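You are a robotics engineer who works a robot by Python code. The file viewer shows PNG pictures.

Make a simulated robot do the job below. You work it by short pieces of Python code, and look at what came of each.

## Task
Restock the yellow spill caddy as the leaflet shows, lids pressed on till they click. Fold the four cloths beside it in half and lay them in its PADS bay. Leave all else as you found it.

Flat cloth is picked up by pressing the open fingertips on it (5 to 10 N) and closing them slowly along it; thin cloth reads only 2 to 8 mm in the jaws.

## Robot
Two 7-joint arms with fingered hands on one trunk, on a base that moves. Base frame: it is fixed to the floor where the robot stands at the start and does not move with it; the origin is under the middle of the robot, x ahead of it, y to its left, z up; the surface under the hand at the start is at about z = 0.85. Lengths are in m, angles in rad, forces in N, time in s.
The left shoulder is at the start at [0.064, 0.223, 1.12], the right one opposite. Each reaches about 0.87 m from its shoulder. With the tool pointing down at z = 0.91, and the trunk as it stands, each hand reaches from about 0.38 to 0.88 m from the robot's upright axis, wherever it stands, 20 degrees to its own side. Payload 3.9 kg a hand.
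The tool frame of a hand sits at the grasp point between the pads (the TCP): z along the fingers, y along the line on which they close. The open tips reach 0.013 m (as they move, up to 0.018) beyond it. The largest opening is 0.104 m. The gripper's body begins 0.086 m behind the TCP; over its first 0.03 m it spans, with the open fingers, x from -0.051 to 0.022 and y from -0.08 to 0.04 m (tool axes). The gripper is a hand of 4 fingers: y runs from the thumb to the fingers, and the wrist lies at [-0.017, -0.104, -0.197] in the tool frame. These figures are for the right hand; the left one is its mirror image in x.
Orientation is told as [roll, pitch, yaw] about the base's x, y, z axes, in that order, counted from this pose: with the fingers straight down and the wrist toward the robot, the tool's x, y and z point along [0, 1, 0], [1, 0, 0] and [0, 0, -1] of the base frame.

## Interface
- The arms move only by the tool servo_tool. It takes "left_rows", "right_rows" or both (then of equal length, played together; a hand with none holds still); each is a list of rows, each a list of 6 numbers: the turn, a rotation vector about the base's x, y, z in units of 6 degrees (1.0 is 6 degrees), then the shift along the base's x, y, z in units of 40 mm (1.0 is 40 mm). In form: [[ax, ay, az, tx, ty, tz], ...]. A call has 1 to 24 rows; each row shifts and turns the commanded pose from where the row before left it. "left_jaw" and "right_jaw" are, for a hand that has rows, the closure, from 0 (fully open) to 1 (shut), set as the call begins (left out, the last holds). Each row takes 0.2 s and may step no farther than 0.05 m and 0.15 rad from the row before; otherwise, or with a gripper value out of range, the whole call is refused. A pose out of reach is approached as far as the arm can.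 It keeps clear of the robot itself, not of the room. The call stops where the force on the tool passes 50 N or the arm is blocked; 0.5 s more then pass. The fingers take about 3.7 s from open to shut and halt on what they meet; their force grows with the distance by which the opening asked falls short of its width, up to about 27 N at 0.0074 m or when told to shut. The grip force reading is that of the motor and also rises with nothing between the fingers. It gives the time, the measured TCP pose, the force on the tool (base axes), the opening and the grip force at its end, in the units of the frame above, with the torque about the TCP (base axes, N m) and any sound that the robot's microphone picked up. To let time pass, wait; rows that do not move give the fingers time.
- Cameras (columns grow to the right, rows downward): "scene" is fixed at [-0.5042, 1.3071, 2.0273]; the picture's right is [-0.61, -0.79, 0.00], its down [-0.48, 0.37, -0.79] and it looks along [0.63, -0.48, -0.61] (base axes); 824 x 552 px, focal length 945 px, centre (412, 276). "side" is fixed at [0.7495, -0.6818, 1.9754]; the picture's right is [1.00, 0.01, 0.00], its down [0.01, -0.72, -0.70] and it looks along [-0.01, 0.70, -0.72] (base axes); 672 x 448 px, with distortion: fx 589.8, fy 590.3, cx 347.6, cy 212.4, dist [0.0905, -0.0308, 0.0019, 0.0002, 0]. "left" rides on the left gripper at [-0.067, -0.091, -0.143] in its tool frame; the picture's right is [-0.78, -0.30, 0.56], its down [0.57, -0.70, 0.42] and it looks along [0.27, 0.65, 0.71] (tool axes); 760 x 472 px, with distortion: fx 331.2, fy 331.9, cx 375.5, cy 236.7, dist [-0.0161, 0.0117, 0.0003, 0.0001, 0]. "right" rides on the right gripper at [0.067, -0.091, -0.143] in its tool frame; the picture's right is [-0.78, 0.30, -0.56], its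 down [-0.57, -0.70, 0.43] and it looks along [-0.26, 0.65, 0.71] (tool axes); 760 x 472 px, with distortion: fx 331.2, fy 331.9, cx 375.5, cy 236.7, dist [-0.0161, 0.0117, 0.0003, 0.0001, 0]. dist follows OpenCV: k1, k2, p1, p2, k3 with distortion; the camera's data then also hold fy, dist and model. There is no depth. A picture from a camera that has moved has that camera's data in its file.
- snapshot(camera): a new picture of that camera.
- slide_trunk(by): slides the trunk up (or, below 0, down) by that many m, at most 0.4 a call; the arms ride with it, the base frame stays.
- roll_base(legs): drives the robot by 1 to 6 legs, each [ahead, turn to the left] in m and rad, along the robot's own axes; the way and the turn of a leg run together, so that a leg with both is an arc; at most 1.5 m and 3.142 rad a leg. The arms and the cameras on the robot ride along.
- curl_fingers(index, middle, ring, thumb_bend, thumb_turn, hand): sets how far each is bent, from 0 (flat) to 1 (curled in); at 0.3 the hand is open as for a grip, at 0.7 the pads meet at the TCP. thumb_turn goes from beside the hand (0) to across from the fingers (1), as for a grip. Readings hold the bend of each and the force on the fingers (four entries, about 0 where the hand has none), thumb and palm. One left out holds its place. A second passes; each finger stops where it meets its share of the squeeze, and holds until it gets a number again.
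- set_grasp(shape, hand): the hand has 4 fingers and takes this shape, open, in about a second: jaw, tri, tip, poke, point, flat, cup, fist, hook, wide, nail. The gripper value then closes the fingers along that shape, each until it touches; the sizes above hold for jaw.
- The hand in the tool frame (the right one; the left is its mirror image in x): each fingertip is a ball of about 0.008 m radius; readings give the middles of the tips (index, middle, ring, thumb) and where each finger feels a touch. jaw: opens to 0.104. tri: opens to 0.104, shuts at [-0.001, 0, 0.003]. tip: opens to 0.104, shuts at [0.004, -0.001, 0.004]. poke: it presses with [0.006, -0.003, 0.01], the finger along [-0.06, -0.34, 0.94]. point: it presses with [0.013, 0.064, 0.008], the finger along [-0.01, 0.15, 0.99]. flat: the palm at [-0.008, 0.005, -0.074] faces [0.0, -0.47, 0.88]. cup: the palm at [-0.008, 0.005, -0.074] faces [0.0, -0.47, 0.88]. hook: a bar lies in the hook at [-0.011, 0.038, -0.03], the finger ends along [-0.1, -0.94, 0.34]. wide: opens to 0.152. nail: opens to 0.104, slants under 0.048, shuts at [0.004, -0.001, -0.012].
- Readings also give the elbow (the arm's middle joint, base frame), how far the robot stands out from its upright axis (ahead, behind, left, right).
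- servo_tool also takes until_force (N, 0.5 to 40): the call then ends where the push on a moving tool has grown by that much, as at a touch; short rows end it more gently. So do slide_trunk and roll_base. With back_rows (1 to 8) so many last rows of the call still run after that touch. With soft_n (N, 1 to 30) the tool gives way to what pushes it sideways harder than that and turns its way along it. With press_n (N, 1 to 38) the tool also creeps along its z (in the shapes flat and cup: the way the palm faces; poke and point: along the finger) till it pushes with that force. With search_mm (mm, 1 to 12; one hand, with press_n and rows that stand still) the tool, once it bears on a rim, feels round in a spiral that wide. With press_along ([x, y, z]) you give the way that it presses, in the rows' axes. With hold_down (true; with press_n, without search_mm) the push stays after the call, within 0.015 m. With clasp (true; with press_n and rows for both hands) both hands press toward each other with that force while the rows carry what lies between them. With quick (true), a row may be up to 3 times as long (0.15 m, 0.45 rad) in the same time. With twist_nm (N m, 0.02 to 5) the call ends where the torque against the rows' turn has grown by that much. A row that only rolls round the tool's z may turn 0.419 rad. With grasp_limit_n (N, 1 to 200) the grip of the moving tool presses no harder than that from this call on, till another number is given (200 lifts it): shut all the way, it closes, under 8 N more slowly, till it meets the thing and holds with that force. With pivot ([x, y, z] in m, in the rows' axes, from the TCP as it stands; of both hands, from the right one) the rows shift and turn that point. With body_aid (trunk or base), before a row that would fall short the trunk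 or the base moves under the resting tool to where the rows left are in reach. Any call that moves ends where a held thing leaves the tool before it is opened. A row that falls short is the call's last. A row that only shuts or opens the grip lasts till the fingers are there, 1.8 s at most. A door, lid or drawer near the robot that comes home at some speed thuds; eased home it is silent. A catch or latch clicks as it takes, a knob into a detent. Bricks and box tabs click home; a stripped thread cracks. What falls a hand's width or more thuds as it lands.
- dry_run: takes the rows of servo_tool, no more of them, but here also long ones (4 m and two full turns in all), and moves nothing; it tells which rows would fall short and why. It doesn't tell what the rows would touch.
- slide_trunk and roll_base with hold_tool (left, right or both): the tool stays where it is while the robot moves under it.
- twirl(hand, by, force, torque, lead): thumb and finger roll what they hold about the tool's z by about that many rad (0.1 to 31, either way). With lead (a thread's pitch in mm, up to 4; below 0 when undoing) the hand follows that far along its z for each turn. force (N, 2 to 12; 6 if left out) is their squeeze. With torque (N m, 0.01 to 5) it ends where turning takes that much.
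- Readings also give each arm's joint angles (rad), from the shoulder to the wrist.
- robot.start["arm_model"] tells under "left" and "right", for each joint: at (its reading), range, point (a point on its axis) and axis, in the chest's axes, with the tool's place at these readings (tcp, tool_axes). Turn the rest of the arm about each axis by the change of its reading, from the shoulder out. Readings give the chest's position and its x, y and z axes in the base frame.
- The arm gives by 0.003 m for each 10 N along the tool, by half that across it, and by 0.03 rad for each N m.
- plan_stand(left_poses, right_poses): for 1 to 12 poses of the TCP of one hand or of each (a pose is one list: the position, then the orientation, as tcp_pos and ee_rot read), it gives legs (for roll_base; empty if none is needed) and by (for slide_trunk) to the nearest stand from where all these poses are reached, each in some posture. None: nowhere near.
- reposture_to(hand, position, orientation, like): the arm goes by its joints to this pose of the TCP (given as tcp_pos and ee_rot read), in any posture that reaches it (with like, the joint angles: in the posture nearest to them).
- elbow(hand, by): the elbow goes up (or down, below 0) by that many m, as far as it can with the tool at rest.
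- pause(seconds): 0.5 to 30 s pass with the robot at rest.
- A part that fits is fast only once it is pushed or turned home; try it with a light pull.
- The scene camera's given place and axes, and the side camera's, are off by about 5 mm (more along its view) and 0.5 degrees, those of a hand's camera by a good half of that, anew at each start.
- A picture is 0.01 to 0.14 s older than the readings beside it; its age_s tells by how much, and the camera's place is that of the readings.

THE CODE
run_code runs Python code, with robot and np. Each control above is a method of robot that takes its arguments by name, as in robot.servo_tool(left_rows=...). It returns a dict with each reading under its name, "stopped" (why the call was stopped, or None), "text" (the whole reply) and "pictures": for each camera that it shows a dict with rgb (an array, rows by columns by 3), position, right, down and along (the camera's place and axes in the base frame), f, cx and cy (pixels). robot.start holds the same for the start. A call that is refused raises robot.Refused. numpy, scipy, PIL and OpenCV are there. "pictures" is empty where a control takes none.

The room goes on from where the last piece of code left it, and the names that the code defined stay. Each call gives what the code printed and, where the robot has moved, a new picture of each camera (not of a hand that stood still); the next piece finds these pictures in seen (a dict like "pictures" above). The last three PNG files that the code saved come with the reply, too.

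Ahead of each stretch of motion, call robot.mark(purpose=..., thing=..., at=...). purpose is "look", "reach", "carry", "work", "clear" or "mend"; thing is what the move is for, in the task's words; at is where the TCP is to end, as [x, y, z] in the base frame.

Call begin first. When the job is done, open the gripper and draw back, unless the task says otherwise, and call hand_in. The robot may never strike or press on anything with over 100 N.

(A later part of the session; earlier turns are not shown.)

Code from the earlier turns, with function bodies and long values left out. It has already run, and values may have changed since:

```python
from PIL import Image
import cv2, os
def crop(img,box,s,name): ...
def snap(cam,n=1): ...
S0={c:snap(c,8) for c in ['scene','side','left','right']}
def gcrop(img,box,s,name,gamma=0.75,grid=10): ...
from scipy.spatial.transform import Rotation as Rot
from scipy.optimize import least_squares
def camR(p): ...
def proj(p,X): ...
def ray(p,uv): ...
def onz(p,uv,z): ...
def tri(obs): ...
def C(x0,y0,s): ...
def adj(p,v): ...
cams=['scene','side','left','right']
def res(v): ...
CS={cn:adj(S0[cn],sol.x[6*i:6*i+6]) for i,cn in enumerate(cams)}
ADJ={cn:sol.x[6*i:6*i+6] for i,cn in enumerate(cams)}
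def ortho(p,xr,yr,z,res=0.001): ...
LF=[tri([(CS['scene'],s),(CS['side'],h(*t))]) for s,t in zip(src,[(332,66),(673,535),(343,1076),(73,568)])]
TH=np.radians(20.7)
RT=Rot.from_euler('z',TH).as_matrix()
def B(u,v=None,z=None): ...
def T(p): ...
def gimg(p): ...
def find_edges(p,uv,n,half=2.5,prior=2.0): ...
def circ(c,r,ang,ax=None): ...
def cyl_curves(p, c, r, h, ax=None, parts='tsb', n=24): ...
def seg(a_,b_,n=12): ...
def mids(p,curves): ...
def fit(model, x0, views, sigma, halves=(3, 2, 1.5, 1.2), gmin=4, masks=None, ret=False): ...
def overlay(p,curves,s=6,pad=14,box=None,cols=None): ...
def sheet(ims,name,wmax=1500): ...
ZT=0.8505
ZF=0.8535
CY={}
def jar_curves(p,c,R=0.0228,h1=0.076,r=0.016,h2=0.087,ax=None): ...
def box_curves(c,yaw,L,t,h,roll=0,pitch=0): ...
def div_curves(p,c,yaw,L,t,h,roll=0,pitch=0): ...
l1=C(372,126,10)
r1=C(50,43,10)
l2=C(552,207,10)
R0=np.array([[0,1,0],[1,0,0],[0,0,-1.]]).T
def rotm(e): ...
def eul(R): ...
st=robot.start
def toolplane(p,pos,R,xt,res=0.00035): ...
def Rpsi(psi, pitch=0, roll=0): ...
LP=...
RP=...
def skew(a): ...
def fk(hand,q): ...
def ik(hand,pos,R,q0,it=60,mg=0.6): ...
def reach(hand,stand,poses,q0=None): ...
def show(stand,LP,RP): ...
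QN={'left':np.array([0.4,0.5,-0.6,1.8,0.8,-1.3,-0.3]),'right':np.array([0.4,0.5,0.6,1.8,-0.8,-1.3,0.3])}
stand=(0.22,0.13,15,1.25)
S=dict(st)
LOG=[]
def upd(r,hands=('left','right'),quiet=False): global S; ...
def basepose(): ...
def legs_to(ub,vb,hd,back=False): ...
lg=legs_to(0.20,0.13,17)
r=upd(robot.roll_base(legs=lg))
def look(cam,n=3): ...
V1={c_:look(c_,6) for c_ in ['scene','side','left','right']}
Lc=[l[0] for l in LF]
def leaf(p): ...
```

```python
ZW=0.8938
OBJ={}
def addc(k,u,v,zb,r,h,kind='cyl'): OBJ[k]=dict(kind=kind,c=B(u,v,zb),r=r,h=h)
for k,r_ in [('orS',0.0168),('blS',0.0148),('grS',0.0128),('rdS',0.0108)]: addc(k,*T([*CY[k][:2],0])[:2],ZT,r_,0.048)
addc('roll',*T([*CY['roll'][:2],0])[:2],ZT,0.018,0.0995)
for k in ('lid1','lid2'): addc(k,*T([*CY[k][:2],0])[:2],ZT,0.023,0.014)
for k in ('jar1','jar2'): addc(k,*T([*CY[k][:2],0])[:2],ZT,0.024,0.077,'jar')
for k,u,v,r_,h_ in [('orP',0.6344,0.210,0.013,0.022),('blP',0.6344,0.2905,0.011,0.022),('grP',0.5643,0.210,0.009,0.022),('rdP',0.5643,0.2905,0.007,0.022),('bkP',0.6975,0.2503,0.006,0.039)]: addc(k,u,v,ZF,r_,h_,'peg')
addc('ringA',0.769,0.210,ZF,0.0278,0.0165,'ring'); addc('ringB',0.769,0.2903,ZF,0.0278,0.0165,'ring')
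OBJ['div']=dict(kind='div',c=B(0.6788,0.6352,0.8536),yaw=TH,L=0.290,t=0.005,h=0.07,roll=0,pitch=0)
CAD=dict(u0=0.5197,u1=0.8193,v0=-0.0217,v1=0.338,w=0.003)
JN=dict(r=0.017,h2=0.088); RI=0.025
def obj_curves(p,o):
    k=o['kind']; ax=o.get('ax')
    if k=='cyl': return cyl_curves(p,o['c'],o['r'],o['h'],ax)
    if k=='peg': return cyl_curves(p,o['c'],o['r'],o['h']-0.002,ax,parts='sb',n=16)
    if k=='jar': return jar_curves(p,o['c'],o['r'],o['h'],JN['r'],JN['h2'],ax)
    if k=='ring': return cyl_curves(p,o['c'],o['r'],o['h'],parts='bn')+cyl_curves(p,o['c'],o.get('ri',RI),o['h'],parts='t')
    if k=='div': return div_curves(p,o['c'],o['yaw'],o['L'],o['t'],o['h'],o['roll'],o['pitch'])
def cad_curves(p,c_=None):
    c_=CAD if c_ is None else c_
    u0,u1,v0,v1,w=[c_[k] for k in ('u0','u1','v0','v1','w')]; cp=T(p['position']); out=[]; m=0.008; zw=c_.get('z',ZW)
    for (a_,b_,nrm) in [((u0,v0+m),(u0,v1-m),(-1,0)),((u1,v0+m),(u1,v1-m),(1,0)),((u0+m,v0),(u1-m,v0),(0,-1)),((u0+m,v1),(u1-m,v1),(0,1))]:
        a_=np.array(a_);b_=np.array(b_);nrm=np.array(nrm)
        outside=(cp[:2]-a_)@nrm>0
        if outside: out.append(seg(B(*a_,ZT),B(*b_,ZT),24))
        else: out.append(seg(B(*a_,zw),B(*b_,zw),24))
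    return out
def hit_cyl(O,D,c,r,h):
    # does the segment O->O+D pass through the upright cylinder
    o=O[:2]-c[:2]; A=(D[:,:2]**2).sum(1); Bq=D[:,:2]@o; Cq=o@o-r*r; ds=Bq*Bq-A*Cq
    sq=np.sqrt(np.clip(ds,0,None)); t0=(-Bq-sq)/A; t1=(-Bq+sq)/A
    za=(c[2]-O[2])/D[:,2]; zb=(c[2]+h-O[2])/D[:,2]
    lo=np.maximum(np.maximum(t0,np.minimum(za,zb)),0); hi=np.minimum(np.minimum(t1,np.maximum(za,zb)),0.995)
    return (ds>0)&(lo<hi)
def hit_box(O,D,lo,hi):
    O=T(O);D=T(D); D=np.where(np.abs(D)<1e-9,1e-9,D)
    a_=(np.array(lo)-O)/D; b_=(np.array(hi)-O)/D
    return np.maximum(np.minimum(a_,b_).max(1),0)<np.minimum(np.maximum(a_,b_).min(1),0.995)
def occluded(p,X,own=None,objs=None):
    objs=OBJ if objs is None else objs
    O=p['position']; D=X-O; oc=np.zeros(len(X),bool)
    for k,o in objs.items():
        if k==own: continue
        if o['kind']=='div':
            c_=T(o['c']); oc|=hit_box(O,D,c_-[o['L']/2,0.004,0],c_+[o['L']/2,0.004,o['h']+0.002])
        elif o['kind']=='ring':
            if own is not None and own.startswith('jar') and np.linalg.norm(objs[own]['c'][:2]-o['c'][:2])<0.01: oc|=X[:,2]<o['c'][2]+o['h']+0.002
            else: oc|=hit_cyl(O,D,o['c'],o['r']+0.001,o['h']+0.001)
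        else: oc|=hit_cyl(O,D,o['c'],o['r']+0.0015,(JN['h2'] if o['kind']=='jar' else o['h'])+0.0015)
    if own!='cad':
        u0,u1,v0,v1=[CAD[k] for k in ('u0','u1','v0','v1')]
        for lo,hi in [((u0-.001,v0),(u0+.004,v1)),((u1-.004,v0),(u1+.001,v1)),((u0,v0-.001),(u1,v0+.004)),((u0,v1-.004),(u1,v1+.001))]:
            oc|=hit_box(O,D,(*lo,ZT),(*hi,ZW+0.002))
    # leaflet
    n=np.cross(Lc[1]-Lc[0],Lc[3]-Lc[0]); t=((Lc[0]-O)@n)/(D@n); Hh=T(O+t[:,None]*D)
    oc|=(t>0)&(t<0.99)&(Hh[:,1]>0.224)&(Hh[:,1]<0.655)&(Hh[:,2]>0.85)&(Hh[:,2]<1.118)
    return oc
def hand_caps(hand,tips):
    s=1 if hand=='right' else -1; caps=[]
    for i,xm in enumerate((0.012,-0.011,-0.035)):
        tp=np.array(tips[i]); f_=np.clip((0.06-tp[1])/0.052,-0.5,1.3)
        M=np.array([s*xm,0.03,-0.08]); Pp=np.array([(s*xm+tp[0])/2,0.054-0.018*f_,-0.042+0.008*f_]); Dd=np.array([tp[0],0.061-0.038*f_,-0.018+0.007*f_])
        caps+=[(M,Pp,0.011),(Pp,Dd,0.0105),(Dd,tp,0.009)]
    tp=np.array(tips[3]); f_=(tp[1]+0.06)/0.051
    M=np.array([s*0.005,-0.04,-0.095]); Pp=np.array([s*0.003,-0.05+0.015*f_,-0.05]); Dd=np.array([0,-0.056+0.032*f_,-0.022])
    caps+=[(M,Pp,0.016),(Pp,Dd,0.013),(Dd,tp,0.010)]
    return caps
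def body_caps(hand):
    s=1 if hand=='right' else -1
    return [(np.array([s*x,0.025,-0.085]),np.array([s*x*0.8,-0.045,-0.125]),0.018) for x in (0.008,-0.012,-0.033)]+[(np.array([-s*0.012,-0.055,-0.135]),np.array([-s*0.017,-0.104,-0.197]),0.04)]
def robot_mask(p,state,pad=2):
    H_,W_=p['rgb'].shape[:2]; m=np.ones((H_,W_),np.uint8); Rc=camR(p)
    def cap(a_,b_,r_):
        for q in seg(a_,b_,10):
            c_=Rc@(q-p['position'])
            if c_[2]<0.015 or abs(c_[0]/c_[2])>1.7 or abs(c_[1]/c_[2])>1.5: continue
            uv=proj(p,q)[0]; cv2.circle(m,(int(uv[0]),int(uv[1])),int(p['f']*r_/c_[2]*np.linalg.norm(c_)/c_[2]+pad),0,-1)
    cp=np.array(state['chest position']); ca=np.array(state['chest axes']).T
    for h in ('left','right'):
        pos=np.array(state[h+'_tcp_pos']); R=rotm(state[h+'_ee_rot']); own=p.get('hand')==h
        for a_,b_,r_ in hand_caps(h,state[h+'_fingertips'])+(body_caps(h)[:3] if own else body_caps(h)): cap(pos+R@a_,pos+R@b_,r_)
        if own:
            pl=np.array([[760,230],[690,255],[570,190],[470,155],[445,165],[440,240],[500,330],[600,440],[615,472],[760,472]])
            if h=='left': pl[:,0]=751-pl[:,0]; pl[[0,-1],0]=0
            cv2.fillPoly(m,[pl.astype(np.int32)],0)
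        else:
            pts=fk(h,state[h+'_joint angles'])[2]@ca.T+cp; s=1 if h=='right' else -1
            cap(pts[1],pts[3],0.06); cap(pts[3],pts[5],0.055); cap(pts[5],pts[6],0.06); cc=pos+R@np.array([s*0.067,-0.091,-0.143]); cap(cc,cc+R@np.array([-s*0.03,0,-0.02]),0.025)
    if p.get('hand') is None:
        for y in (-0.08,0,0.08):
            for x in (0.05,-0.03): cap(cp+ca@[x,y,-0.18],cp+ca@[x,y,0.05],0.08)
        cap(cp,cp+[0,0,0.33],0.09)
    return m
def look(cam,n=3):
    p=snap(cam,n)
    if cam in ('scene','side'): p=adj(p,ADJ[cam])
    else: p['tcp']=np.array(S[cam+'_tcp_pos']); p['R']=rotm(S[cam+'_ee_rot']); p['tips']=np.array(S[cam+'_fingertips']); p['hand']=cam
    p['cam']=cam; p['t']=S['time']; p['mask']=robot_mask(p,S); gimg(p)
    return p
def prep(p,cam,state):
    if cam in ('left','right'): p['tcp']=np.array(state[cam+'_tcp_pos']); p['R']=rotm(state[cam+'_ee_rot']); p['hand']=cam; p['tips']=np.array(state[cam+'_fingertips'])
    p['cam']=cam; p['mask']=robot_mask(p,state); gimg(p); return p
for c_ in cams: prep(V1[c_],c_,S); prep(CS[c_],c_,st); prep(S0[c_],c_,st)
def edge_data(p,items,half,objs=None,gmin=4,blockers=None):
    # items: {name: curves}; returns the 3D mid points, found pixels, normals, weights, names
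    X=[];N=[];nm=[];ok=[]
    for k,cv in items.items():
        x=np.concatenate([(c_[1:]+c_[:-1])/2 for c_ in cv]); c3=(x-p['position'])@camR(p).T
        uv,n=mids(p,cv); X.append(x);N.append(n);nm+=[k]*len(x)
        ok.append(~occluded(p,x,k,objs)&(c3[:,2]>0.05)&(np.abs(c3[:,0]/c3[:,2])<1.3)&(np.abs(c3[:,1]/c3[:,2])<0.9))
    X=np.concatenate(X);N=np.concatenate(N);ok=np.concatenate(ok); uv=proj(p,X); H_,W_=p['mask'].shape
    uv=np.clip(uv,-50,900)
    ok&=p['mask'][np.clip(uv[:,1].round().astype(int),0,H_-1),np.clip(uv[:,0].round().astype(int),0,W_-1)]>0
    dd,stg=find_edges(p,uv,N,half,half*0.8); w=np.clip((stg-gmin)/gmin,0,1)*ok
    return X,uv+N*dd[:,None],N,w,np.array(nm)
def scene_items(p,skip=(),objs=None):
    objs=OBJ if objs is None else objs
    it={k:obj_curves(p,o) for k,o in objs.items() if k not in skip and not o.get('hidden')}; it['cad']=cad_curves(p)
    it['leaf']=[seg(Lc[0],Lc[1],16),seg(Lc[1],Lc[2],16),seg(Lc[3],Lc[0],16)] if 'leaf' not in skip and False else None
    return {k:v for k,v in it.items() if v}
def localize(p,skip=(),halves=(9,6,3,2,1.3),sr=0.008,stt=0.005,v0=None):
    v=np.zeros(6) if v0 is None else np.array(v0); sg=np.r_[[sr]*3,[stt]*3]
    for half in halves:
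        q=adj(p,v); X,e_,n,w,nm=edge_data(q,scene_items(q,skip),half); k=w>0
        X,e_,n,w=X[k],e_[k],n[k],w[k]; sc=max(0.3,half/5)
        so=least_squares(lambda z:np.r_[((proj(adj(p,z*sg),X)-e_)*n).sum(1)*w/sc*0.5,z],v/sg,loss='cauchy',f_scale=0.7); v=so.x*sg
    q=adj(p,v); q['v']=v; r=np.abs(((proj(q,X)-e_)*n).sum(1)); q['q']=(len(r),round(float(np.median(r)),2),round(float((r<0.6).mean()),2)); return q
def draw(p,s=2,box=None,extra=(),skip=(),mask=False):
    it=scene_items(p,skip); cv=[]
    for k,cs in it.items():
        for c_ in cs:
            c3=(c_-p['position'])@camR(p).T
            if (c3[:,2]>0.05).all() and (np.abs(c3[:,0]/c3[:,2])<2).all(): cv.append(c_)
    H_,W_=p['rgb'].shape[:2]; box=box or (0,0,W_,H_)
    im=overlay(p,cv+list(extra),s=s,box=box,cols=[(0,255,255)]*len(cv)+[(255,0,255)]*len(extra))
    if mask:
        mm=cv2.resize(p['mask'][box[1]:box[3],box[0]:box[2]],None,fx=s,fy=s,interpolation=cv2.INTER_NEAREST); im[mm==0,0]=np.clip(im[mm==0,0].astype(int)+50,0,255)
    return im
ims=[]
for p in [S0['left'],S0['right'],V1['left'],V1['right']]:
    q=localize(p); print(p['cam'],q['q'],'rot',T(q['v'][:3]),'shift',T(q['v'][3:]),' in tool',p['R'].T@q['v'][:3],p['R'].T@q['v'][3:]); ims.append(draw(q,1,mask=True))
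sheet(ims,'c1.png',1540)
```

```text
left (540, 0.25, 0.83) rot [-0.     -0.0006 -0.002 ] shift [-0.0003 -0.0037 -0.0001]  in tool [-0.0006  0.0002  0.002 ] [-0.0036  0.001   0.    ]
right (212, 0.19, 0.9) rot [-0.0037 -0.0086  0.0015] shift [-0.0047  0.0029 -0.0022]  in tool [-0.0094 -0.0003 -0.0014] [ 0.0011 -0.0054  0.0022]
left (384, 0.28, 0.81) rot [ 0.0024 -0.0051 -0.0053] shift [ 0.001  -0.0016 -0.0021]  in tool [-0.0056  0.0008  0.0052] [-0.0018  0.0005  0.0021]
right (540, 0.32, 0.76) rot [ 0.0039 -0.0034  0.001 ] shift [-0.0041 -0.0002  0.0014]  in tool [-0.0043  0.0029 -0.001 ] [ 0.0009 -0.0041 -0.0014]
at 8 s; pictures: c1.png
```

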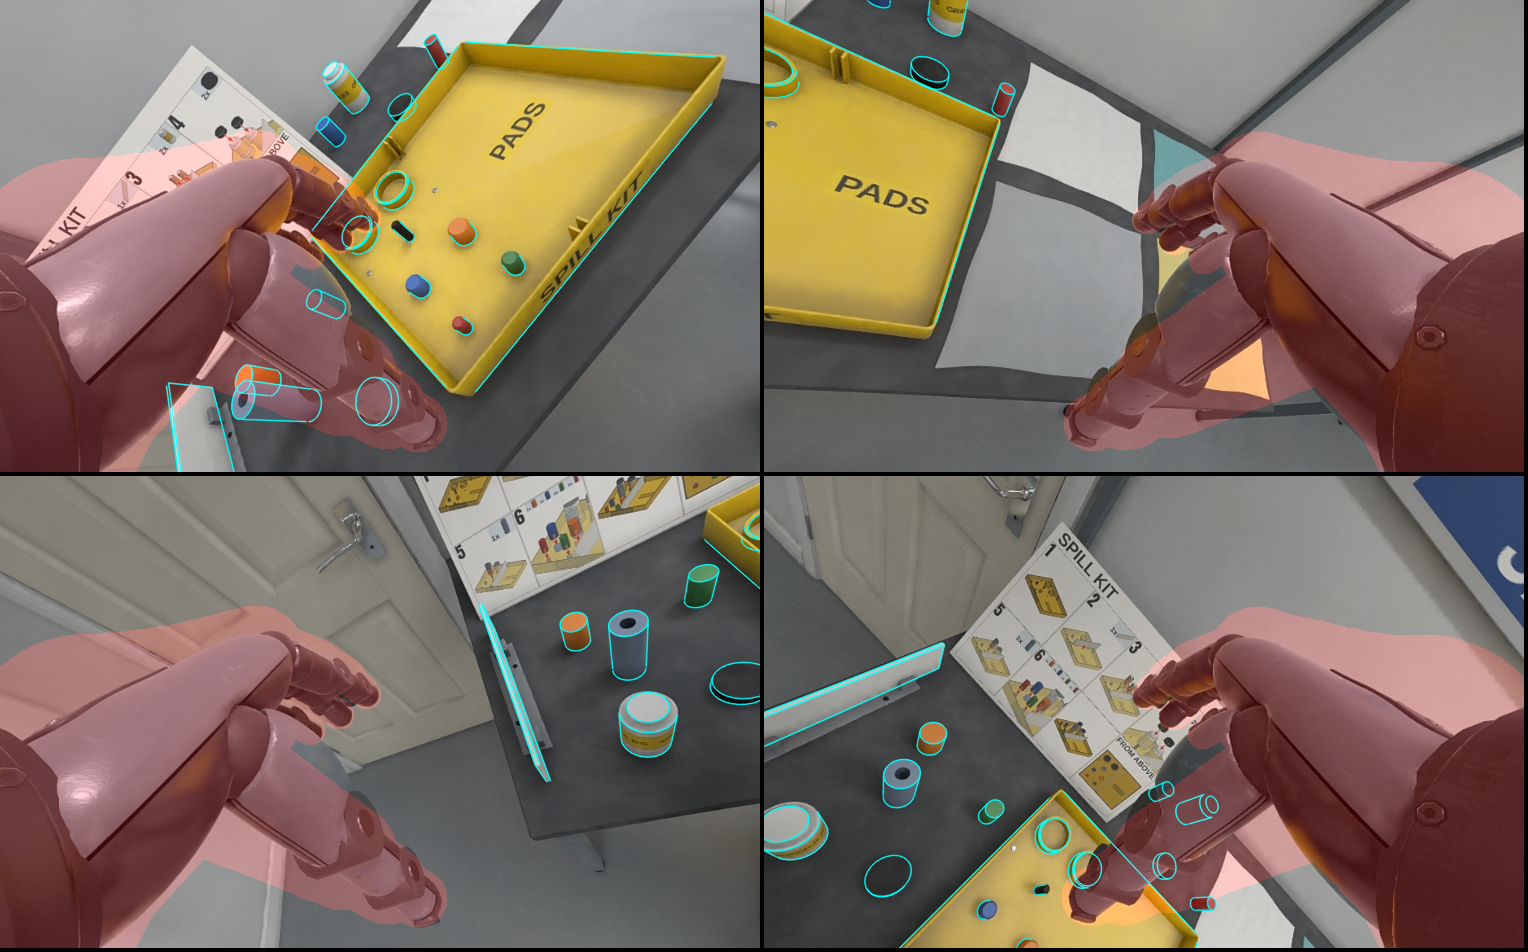

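```python
from scipy.spatial.transform import Slerp
def cur(h): return np.array(S[h+'_tcp_pos']),rotm(S[h+'_ee_rot'])
def curve(start,wps,blend=0.05,m=600):
    Ps=[np.array(start[0])]+[np.array(w[0],float) for w in wps]; Rs=[start[1]]
    for w in wps: Rs.append(Rs[-1] if w[1] is None else w[1])
    rv=np.array([Rot.from_matrix(R@Rs[0].T).as_rotvec() for R in Rs]); Q=np.c_[np.array(Ps),rv*0.33]
    pts=[Q[0]]
    for i in range(1,len(Q)-1):
        d0=Q[i]-Q[i-1]; d1=Q[i+1]-Q[i]; l0=np.linalg.norm(d0); l1=np.linalg.norm(d1); bl=wps[i-1][2] if len(wps[i-1])>2 else blend
        a_=Q[i]-d0*min(0.5,bl/max(l0,1e-9)); b_=Q[i]+d1*min(0.5,bl/max(l1,1e-9))
        for t in np.linspace(0,1,20): pts.append((1-t)**2*a_+2*t*(1-t)*Q[i]+t*t*b_)
    pts.append(Q[-1]); pts=np.array(pts); d=np.diff(pts,axis=0)
    s=np.r_[0,np.cumsum(np.maximum(np.linalg.norm(d[:,:3],axis=1),np.linalg.norm(d[:,3:],axis=1))+1e-9)]
    def at(f_):
        q=np.array([np.interp(f_*s[-1],s,pts[:,k]) for k in range(6)]); return q[:3],Rot.from_rotvec(q[3:]/0.33).as_matrix()@Rs[0]
    return at,s[-1]
def profile(n,e0=1.5,e1=2.5):
    i=np.arange(n); w=np.minimum(1,np.minimum((i+1)/(e0+1) if e0 else 1,(n-i)/(e1+1) if e1 else 1)); return np.cumsum(w)/w.sum()
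def nrows(L,vmax,e0,e1):
    n=1
    while L*np.diff(np.r_[0,profile(n,e0,e1)]).max()>vmax: n+=1
    return n
def rows_of(start,poses):
    p,R=start; out=[]
    for q,Rq in poses:
        out.append([float(x) for x in np.r_[np.degrees(Rot.from_matrix(Rq@R.T).as_rotvec())/6,(q-p)/0.04]]); p,R=q,Rq
    return out
def plan(vmax=0.045,blend=0.05,e0=1,e1=2,n=None,still=0,starts=None,**paths):
    starts=starts or {}
    sp={h:starts.get(h) or cur(h) for h in paths}; cv={h:curve(sp[h],w,blend) for h,w in paths.items()}
    n=n or max(nrows(c_[1],vmax,e0,e1) for c_ in cv.values()); fr=profile(n,e0,e1)
    return {h+'_rows':rows_of(sp[h],[cv[h][0](f_) for f_ in fr])+[[0.]*6]*still for h in paths}
def dry(pl):
    r=robot.dry_run(**pl); print('DRY',{k:len(v) for k,v in pl.items()},r['text'][:900]); return r
def run(pl,**kw):
    n=len(next(iter(pl.values()))); hands=[k.split('_')[0] for k in pl]
    for i in range(0,n,24):
        r=robot.servo_tool(**{k:v[i:i+24] for k,v in pl.items()},**kw); upd(r,hands,quiet=(i+24<n and not r.get('stopped')))
        if r.get('stopped'): break
    return r
def jaw(w): return float(np.clip(1-w/0.1038,0,1))
stand=basepose()
e,m,j,el,qR=reach('right',stand,[(0.86,-0.1,1.06,35)])[0]; print(e,m,qR,el)
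pl=plan(left=[(B(0.679,0.66,1.07),Rpsi(-80)),(B(0.679,0.635,0.975),Rpsi(-90))])
r=dry(pl); print(r.keys())
```

```text
4.368974221290801e-05 0.5483211843994573 [ 0.1841  0.8887  0.1848  1.9244  1.0402 -1.4588 -0.0671] [ 0.4788 -0.2536  1.1002]
DRY {'left_rows': 16} every row is in reach
left fingertips at the last pose, as now bent (base frame): [[0.421, 0.775, 0.972], [0.442, 0.782, 0.971], [0.465, 0.791, 0.975], [0.39, 0.89, 0.973]]
dict_keys(['stopped', 'text', 'every row is in reach', 'left fingertips at the last pose, as now bent (base frame)', 'pictures'])
at 8 s; pictures: scene, side
```

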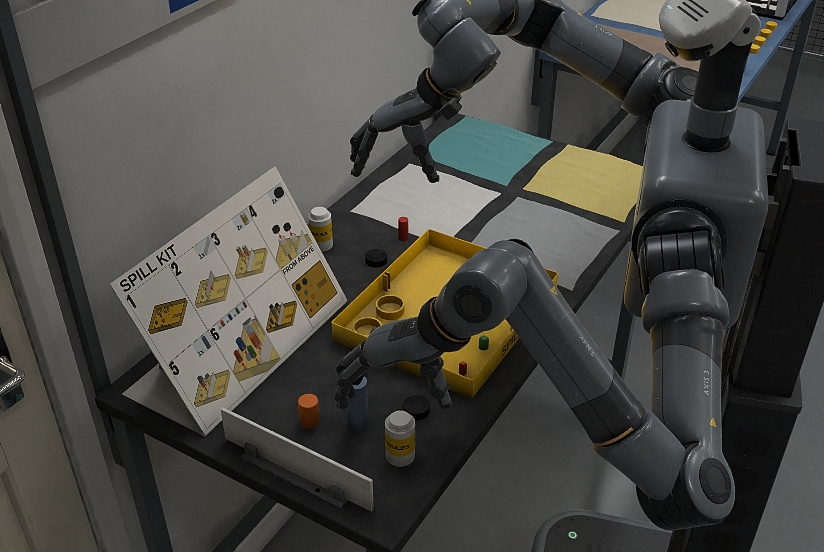

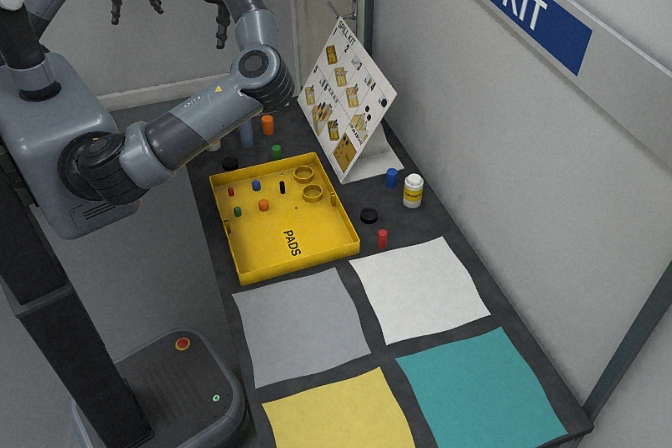

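```python
def world_fk(h,q):
    cp=np.array(S['chest position']); ca=np.array(S['chest axes']).T; p,R,pts,_=fk(h,q); return ca@p+cp,ca@R,pts@ca.T+cp
q0=np.array(S['right_joint angles'])
for f_ in np.linspace(0,1,11):
    p,R,pts=world_fk('right',q0+(qR-q0)*f_); print(round(f_,1),T(p).round(2),'wrist',T(pts[5]).round(2),'elbow',T(pts[3]).round(2))
# where is the wall: the line where it meets the far right post, and the sign on it
for nm,uv in [('wall foot near post',(447,113))]: print(nm,T(onz(CS['scene'],uv,0.85)))
gcrop(V1['side']['rgb'],(380,0,672,448),3,'c1.png',grid=20)
```

```text
0.0 [0.67 0.35 1.28] wrist [0.57 0.3  1.47] elbow [ 0.63 -0.03  1.4 ]
0.1 [0.6  0.4  1.29] wrist [0.59 0.27 1.48] elbow [ 0.64 -0.05  1.36]
0.2 [0.56 0.42 1.38] wrist [0.62 0.24 1.48] elbow [ 0.65 -0.07  1.32]
0.3 [0.58 0.4  1.48] wrist [0.66 0.19 1.48] elbow [ 0.65 -0.09  1.28]
0.4 [0.67 0.34 1.57] wrist [0.7  0.15 1.46] elbow [ 0.64 -0.11  1.24]
0.5 [0.8  0.25 1.58] wrist [0.73 0.09 1.44] elbow [ 0.63 -0.14  1.2 ]
0.6 [0.92 0.15 1.52] wrist [0.77 0.04 1.41] elbow [ 0.61 -0.16  1.17]
0.7 [0.99 0.05 1.41] wrist [ 0.79 -0.02  1.37] elbow [ 0.58 -0.19  1.15]
0.8 [ 1.   -0.02  1.27] wrist [ 0.8  -0.08  1.33] elbow [ 0.55 -0.21  1.12]
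0.9 [ 0.95 -0.07  1.14] wrist [ 0.79 -0.13  1.29] elbow [ 0.51 -0.24  1.11]
1.0 [ 0.86 -0.11  1.06] wrist [ 0.78 -0.18  1.26] elbow [ 0.48 -0.26  1.1 ]
wall foot near post [ 1.0818 -0.5647  0.85  ]
at 8 s; pictures: c1.png
```

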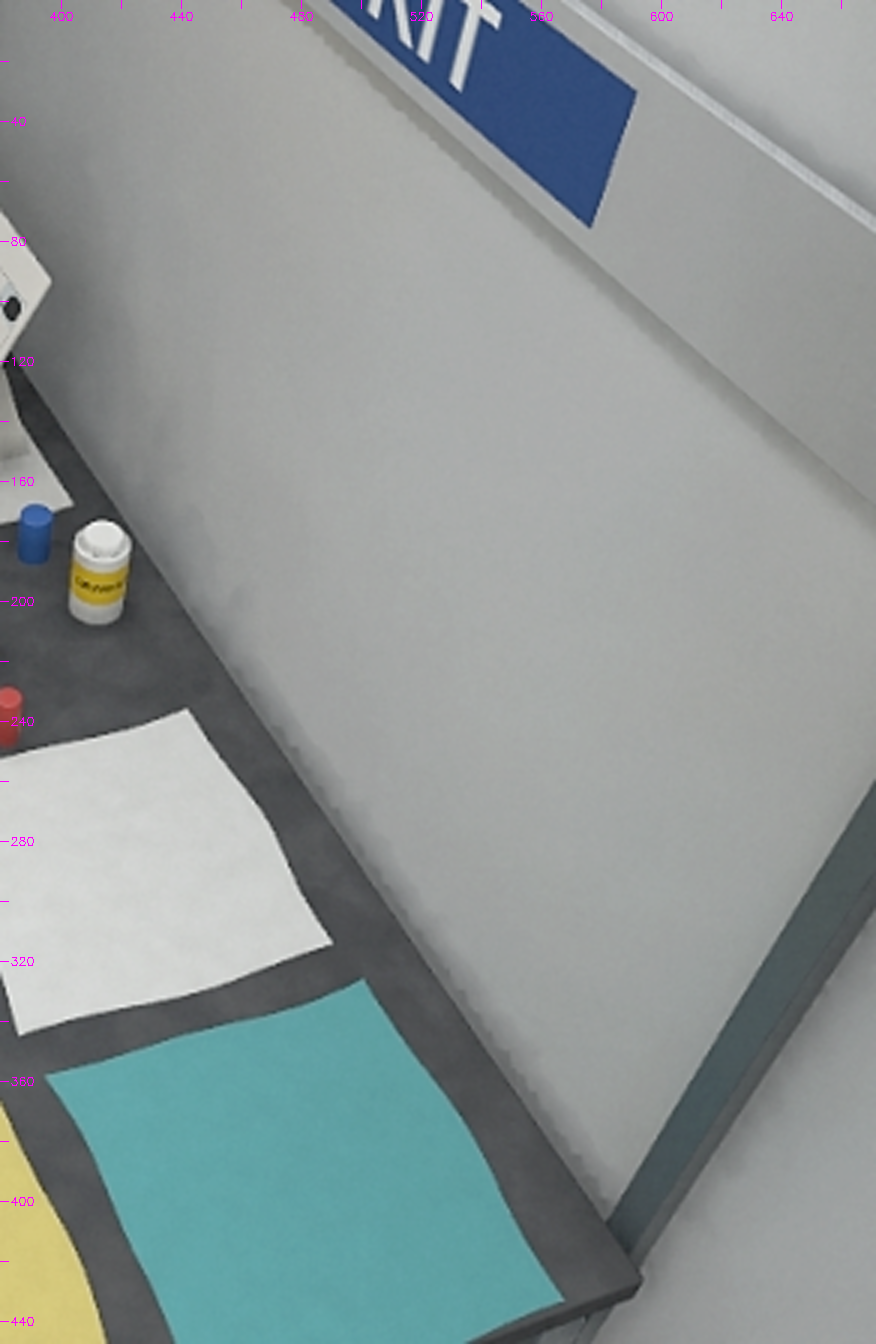

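```python
tg=(0.80,-0.12,1.07,40)
e,m,j,el,qR=reach('right',stand,[tg])[0]; print(e,m,qR)
robot.mark(purpose='reach',thing='far granules jar',at=B(*tg[:3]).tolist())
try:
    upd(robot.reposture_to(hand='right',position=B(*tg[:3]).tolist(),orientation=eul(Rpsi(tg[3])).tolist(),like=qR.tolist()),['right'])
    robot.mark(purpose='reach',thing='divider',at=B(0.679,0.635,0.905).tolist())
    pl=plan(left=[(B(0.679,0.66,1.07),Rpsi(-80)),(B(0.679,0.635,0.965),Rpsi(-90))])
    run(pl,left_jaw=jaw(0.04))
except robot.Refused as ex: print('refused',ex)
```

```text
5.505351382000872e-07 0.4068593527004003 [-0.0393  0.9463  0.3585  2.1064  1.2032 -1.4686 -0.1203]
right t13.0 uvz [ 0.7996 -0.1204  1.07  ] rpy [ 0.  -0.2 40. ] F [0.1 0.2 0.1] M [-0.03  0.02 -0.01] w 0.1038 g 0.0 [0.1, 0.1, 0.1, 0.0, 0.0, 0.0] q [-0.03  0.94  0.35  2.11  1.2  -1.47 -0.12] el [ 0.43 -0.29  1.11]
left t16.7 uvz [0.6797 0.6341 0.9639] rpy [  0.2   0.  -90. ] F [0.1 0.1 0.1] M [ 0.01  0.02 -0.01] w 0.0402 g 0.0 [0.0, 0.1, 0.1, 0.0, 0.0, 0.0] q [ 0.8   0.84 -0.4   1.05  1.62 -1.8  -1.65] el [0.37 0.6  1.17]
  | left joints allow a turn about the tool's z of: [1.571, -3.316]
at 17 s; pictures: scene, right, left, side
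```

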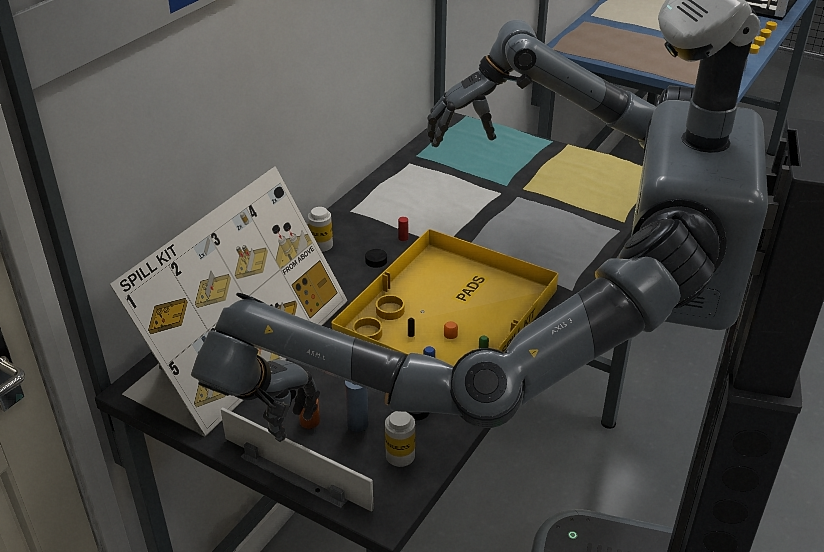

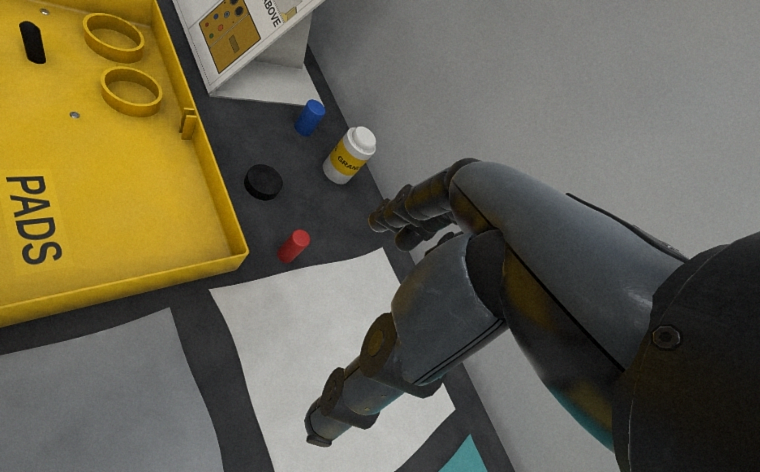

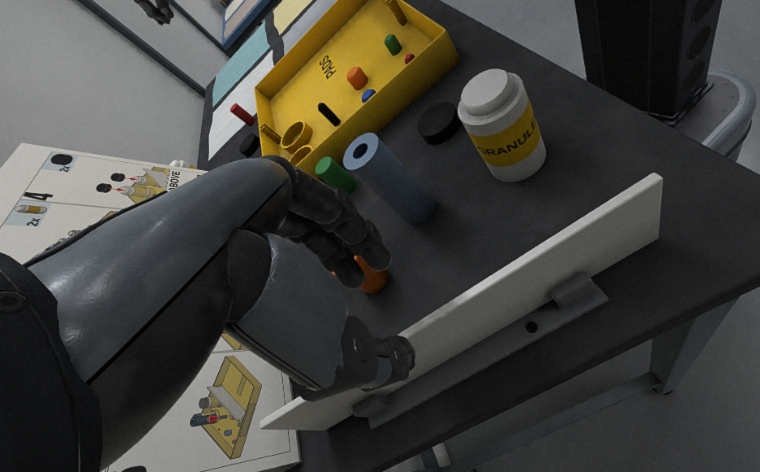

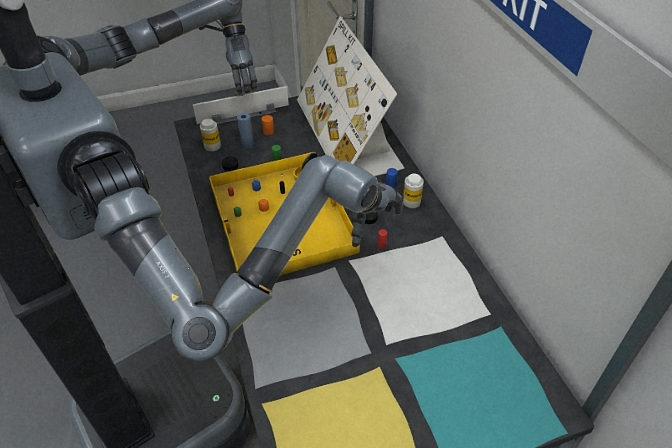

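```python
import copy
V2={c_:look(c_,4) for c_ in cams}
def slot_curves(p,c_=None):
    return []
def pset(O,Cd,key,dv):
    k,f_=key
    if k=='cad': Cd[f_]=Cd.get(f_,ZW)+dv; return
    o=O[k]
    if f_ in 'uvz': o['c']=o['c']+B(*[dv*(f_==x) for x in 'uvz'])
    elif f_=='ri': o['ri']=o.get('ri',RI)+dv
    else: o[f_]=o[f_]+dv
def bundle(views,keys,halves=(2,1.5,1.2,1.2,1.0)):
    # views: list of (picture, camera group, skip); groups share one correction
    groups=sorted({g for _,g,_ in views}); gi={g:6*i for i,g in enumerate(groups)}; nc=6*len(groups); N=nc+len(keys)
    x=np.zeros(N); sg=np.r_[np.tile([0.006]*3+[0.004]*3,len(groups)),[0.01 if k[1] in('yaw','roll','pitch') else 0.002 for k in keys]]
    for p,g,_ in views:
        if 'v0' in p: x[gi[g]:gi[g]+6]=p['v0']
    for half in halves:
        A=np.diag(1/sg**2); b_=-x/sg**2; stat=[]
        for p,g,skip in views:
            v=x[gi[g]:gi[g]+6]; q=adj(p,v); it=scene_items(q,skip); X,e_,n,w,nm=edge_data(q,it,half)
            r=((proj(q,X)-e_)*n).sum(1); r[w==0]=0; J=np.zeros((len(r),N)); u0=proj(q,X)
            for j in range(6):
                dv=np.zeros(6); dv[j]=1e-5; J[:,gi[g]+j]=((proj(adj(p,v+dv),X)-u0)*n).sum(1)/1e-5
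            for j,key in enumerate(keys):
                k=key[0]
                if k not in it: continue
                O={k:dict(OBJ[k])} if k!='cad' else {}; Cd=dict(CAD); pset(O,Cd,key,1e-5)
                cv=cad_curves(q,Cd) if k=='cad' else obj_curves(q,O[k]); sel=nm==k
                J[sel,nc+j]=((mids(q,cv)[0]-u0[sel])*n[sel]).sum(1)/1e-5
            J[w==0]=0; sc=max(0.3,half/4); ww=w/(1+(r/sc)**2)/sc**2*0.25
            A+=J.T@(J*ww[:,None]); b_-=J.T@(r*ww); stat.append((int((w>0).sum()),round(float(np.median(np.abs(r[w>0]))),2)))
        dx=np.linalg.solve(A,b_); x+=dx
        for j,key in enumerate(keys): pset(OBJ,CAD,key,dx[nc+j])
    print(stat)
    return {g:x[gi[g]:gi[g]+6] for g in groups},dict(zip(keys,x[nc:]))
HV=[S0['left'],S0['right'],V1['left'],V1['right'],V2['left'],V2['right']]
for p in HV:
    q=localize(p); p['v0']=q['v']; print(p['cam'],q['q'],T(q['v'][:3]),T(q['v'][3:]))
views=[(CS['scene'],'scene',()),(V1['scene'],'scene',()),(CS['side'],'side',()),(V2['side'],'side',())]+[(p,'h%d'%i,()) for i,p in enumerate(HV)]
keys=[(k,f_) for k in OBJ for f_ in 'uv']+[(k,'r') for k in OBJ if k!='div']+[(k,'h') for k,o in OBJ.items() if o['kind']!='peg']+[('div',f_) for f_ in ('yaw','L','t','z','roll')]+[('cad',f_) for f_ in ('u0','u1','v0','v1','z')]+[('ringA','ri'),('ringB','ri')]
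G,D=bundle(views,keys,halves=(2,1.5,1.5,1.2,1.2,1.0,1.0))
for g,v in G.items(): print(g,T(v[:3]),T(v[3:]))
for k,o in OBJ.items(): print(k,T(o['c']),{a_:round(float(b_),4) for a_,b_ in o.items() if a_ not in('kind','c')})
print(CAD,TH)
sheet([draw(adj(V2['left'],G['h4']),2,box=(220,0,760,472))],'c1.png')
sheet([draw(adj(V2['right'],G['h5']),3,box=(0,0,420,340))],'c2.png')
```

```text
left (540, 0.25, 0.83) [-0.     -0.0006 -0.002 ] [-0.0003 -0.0037 -0.0001]
right (212, 0.19, 0.9) [-0.0037 -0.0086  0.0015] [-0.0047  0.0029 -0.0022]
left (384, 0.28, 0.81) [ 0.0024 -0.0051 -0.0053] [ 0.001  -0.0016 -0.0021]
right (540, 0.32, 0.76) [ 0.0039 -0.0034  0.001 ] [-0.0041 -0.0002  0.0014]
left (482, 0.29, 0.81) [-0.0073 -0.0108  0.0011] [ 0.0003 -0.0026 -0.0038]
right (402, 0.23, 0.86) [-0.0004 -0.0085 -0.0095] [-0.0029 -0.0022  0.0022]
[(780, 0.12), (553, 0.13), (827, 0.14), (707, 0.14), (531, 0.11), (212, 0.16), (376, 0.15), (540, 0.12), (473, 0.17), (408, 0.12)]
h0 [-0.0011 -0.0016 -0.003 ] [-0.0004 -0.003  -0.0006]
h1 [-0.0015 -0.0035 -0.0009] [-0.0031  0.0034  0.0006]
h2 [ 0.0035 -0.0054 -0.0037] [ 0.0006 -0.0027 -0.0018]
h3 [ 0.0034 -0.0035  0.0015] [-0.0039 -0.0003  0.001 ]
h4 [-0.0068 -0.0106  0.0002] [ 0.0008 -0.0025 -0.0032]
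h5 [ 0.0005 -0.0037 -0.0125] [-0.0016 -0.0016  0.0031]
scene [-0.0012  0.0026 -0.0003] [0.0027 0.0021 0.0019]
side [-0.     -0.0026 -0.0017] [-0.0052 -0.0016  0.0014]
orS [0.7311 0.5289 0.8505] {'r': 0.017, 'h': 0.0481}
blS [0.9887 0.1808 0.8505] {'r': 0.0148, 'h': 0.0483}
grS [0.7202 0.3876 0.8505] {'r': 0.0128, 'h': 0.0484}
rdS [ 0.8801 -0.0167  0.8505] {'r': 0.0108, 'h': 0.0485}
roll [0.657  0.4915 0.8505] {'r': 0.0182, 'h': 0.0992}
lid1 [0.5879 0.4125 0.8505] {'r': 0.0232, 'h': 0.0146}
lid2 [0.8846 0.084  0.8505] {'r': 0.0229, 'h': 0.0149}
jar1 [0.5573 0.515  0.8505] {'r': 0.0242, 'h': 0.0768}
jar2 [1.0148 0.0983 0.8505] {'r': 0.024, 'h': 0.0769}
orP [0.6343 0.2103 0.8535] {'r': 0.0132, 'h': 0.022}
blP [0.6343 0.2906 0.8535] {'r': 0.0111, 'h': 0.022}
grP [0.5641 0.2102 0.8535] {'r': 0.0091, 'h': 0.022}
rdP [0.5641 0.2905 0.8535] {'r': 0.0071, 'h': 0.022}
bkP [0.6976 0.2505 0.8535] {'r': 0.0064, 'h': 0.039}
ringA [0.7698 0.2106 0.8535] {'r': 0.0281, 'h': 0.0181, 'ri': 0.0247}
ringB [0.7698 0.2908 0.8535] {'r': 0.0282, 'h': 0.0179, 'ri': 0.0247}
div [0.6792 0.6348 0.8539] {'yaw': 0.3614, 'L': 0.2919, 't': 0.0056, 'h': 0.069, 'roll': 0.001, 'pitch': 0.0}
{'u0': np.float64(0.5196855328482869), 'u1': np.float64(0.8199950754123609), 'v0': np.float64(-0.02095845646307946), 'v1': np.float64(0.3386658402247366), 'w': 0.003, 'z': np.float64(0.8940901083106467)} 0.3612831551628262
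at 17 s; pictures: c1.png, c2.png
```

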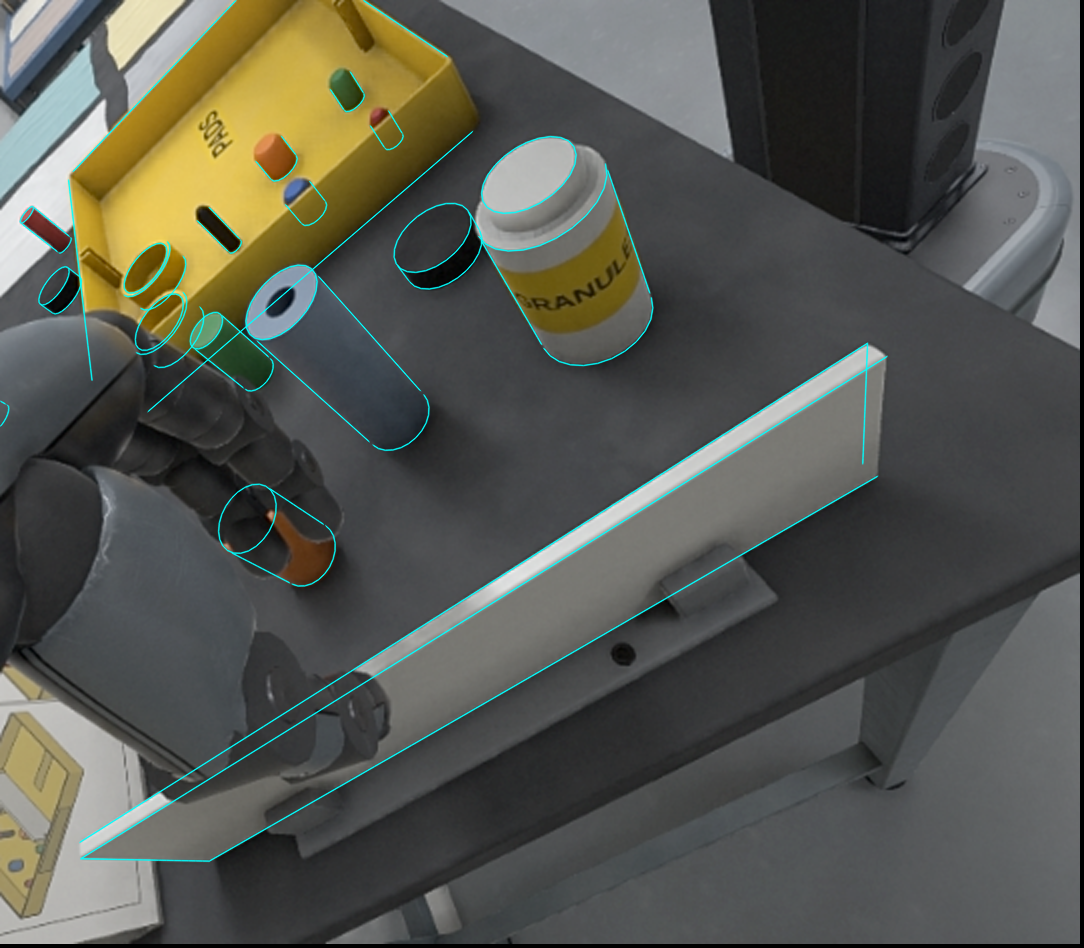

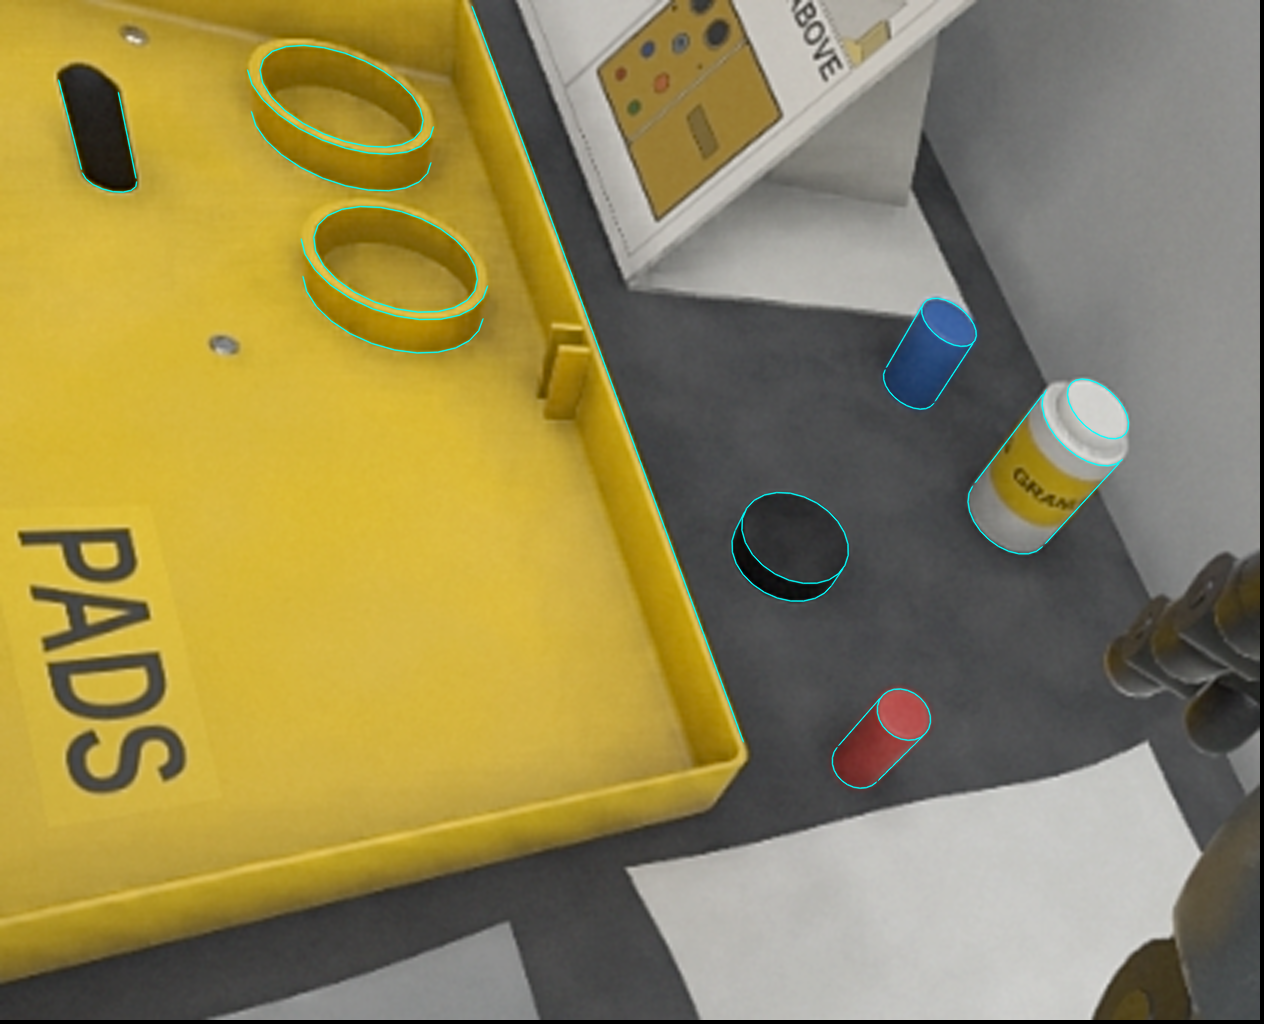

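```python
def comp(v1,v2): return np.r_[(Rot.from_rotvec(v2[:3])*Rot.from_rotvec(v1[:3])).as_rotvec(),v1[3:]+v2[3:]]
for c_ in ('scene','side'):
    ADJ[c_]=comp(ADJ[c_],G[c_])
    for D_ in (CS,V1,V2): D_[c_]=adj(D_[c_],G[c_])
for c_,g in [('left','h0'),('right','h1')]: CS[c_]=adj(S0[c_],G[g])
for i,p in enumerate(HV): p['v0']=G['h%d'%i]
ZW=CAD['z']
def div_curves(p,c,yaw,L,t,h,roll=0,pitch=0):
    E=box_curves(c,yaw,L,t,h,roll,pitch); R=Rot.from_euler('xyz',[roll,pitch,yaw]).as_matrix()
    dv=R.T@(p['position']-c); s=np.sign(dv[1])
    out=[E([-1,1,1],[1,1,1]),E([-1,-1,1],[1,-1,1]),E([-1,s,0],[1,s,0])]
    for e in (-1,1):
        s2=-s if e*dv[0]>L/2 else s; out.append(E([e,s2,0],[e,s2,1]))
    return out
# slot ribs, measured again with the refined cameras
for u1,u2 in [((148,175),(166,88)),((196,122),(287,138))]:
    X,r=tri([(CS['left'],l1(*u1)),(CS['right'],r1(*u2))]); print('far rib tip',T(X),r)
for u1 in [(174,201),(246,104)]: print('near rib',T(onz(CS['left'],l2(*u1),ZW)))
run(plan(vmax=0.025,left=[(B(0.6735,0.6365,0.897),Rpsi(-90))]))
r=upd(robot.servo_tool(left_rows=[[0]*6],left_jaw=1.0),['left']); print(S['left_fingertips'])
```

```text
far rib tip [0.8067 0.1639 0.8948] [array([0.1, 0. ]), array([ 0. , -0.1])]
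far rib tip [0.8073 0.1536 0.8942] [array([-0.3, -0.1]), array([-0.1,  0.2])]
near rib [0.532  0.1634 0.8941]
near rib [0.5324 0.1529 0.8941]
left t18.9 uvz [0.6723 0.6377 0.8984] rpy [  0.2   0.  -90. ] F [ 0.1 -0.   0.1] M [ 0.01  0.01 -0.01] w 0.0402 g 0.1 [0.0, 0.0, 0.0, 0.0, 0.0, 0.0] q [ 0.78  0.77 -0.43  0.92  1.56 -1.73 -1.78] el [0.38 0.58 1.15]
  | left joints allow a turn about the tool's z of: [0.524, -4.712]
left t21.2 uvz [0.6726 0.6369 0.8984] rpy [  0.2   0.  -90.1] F [-0.3 -1.9  0.3] M [ 0.01 -0.04 -0.06] w 0.0 g 26.9 [15.6, 7.0, 4.3, 0.1, 25.2, 0.0] q [ 0.78  0.77 -0.43  0.92  1.56 -1.73 -1.78] el [0.38 0.58 1.15]
  | left joints allow a turn about the tool's z of: [0.524, -4.712]
[[-0.0064, 0.0051, 0.0042], [0.0118, 0.0055, 0.0044], [0.0304, 0.006, 0.0], [0.0005, -0.011, 0.0022]]
at 21 s; pictures: scene, left, side
```

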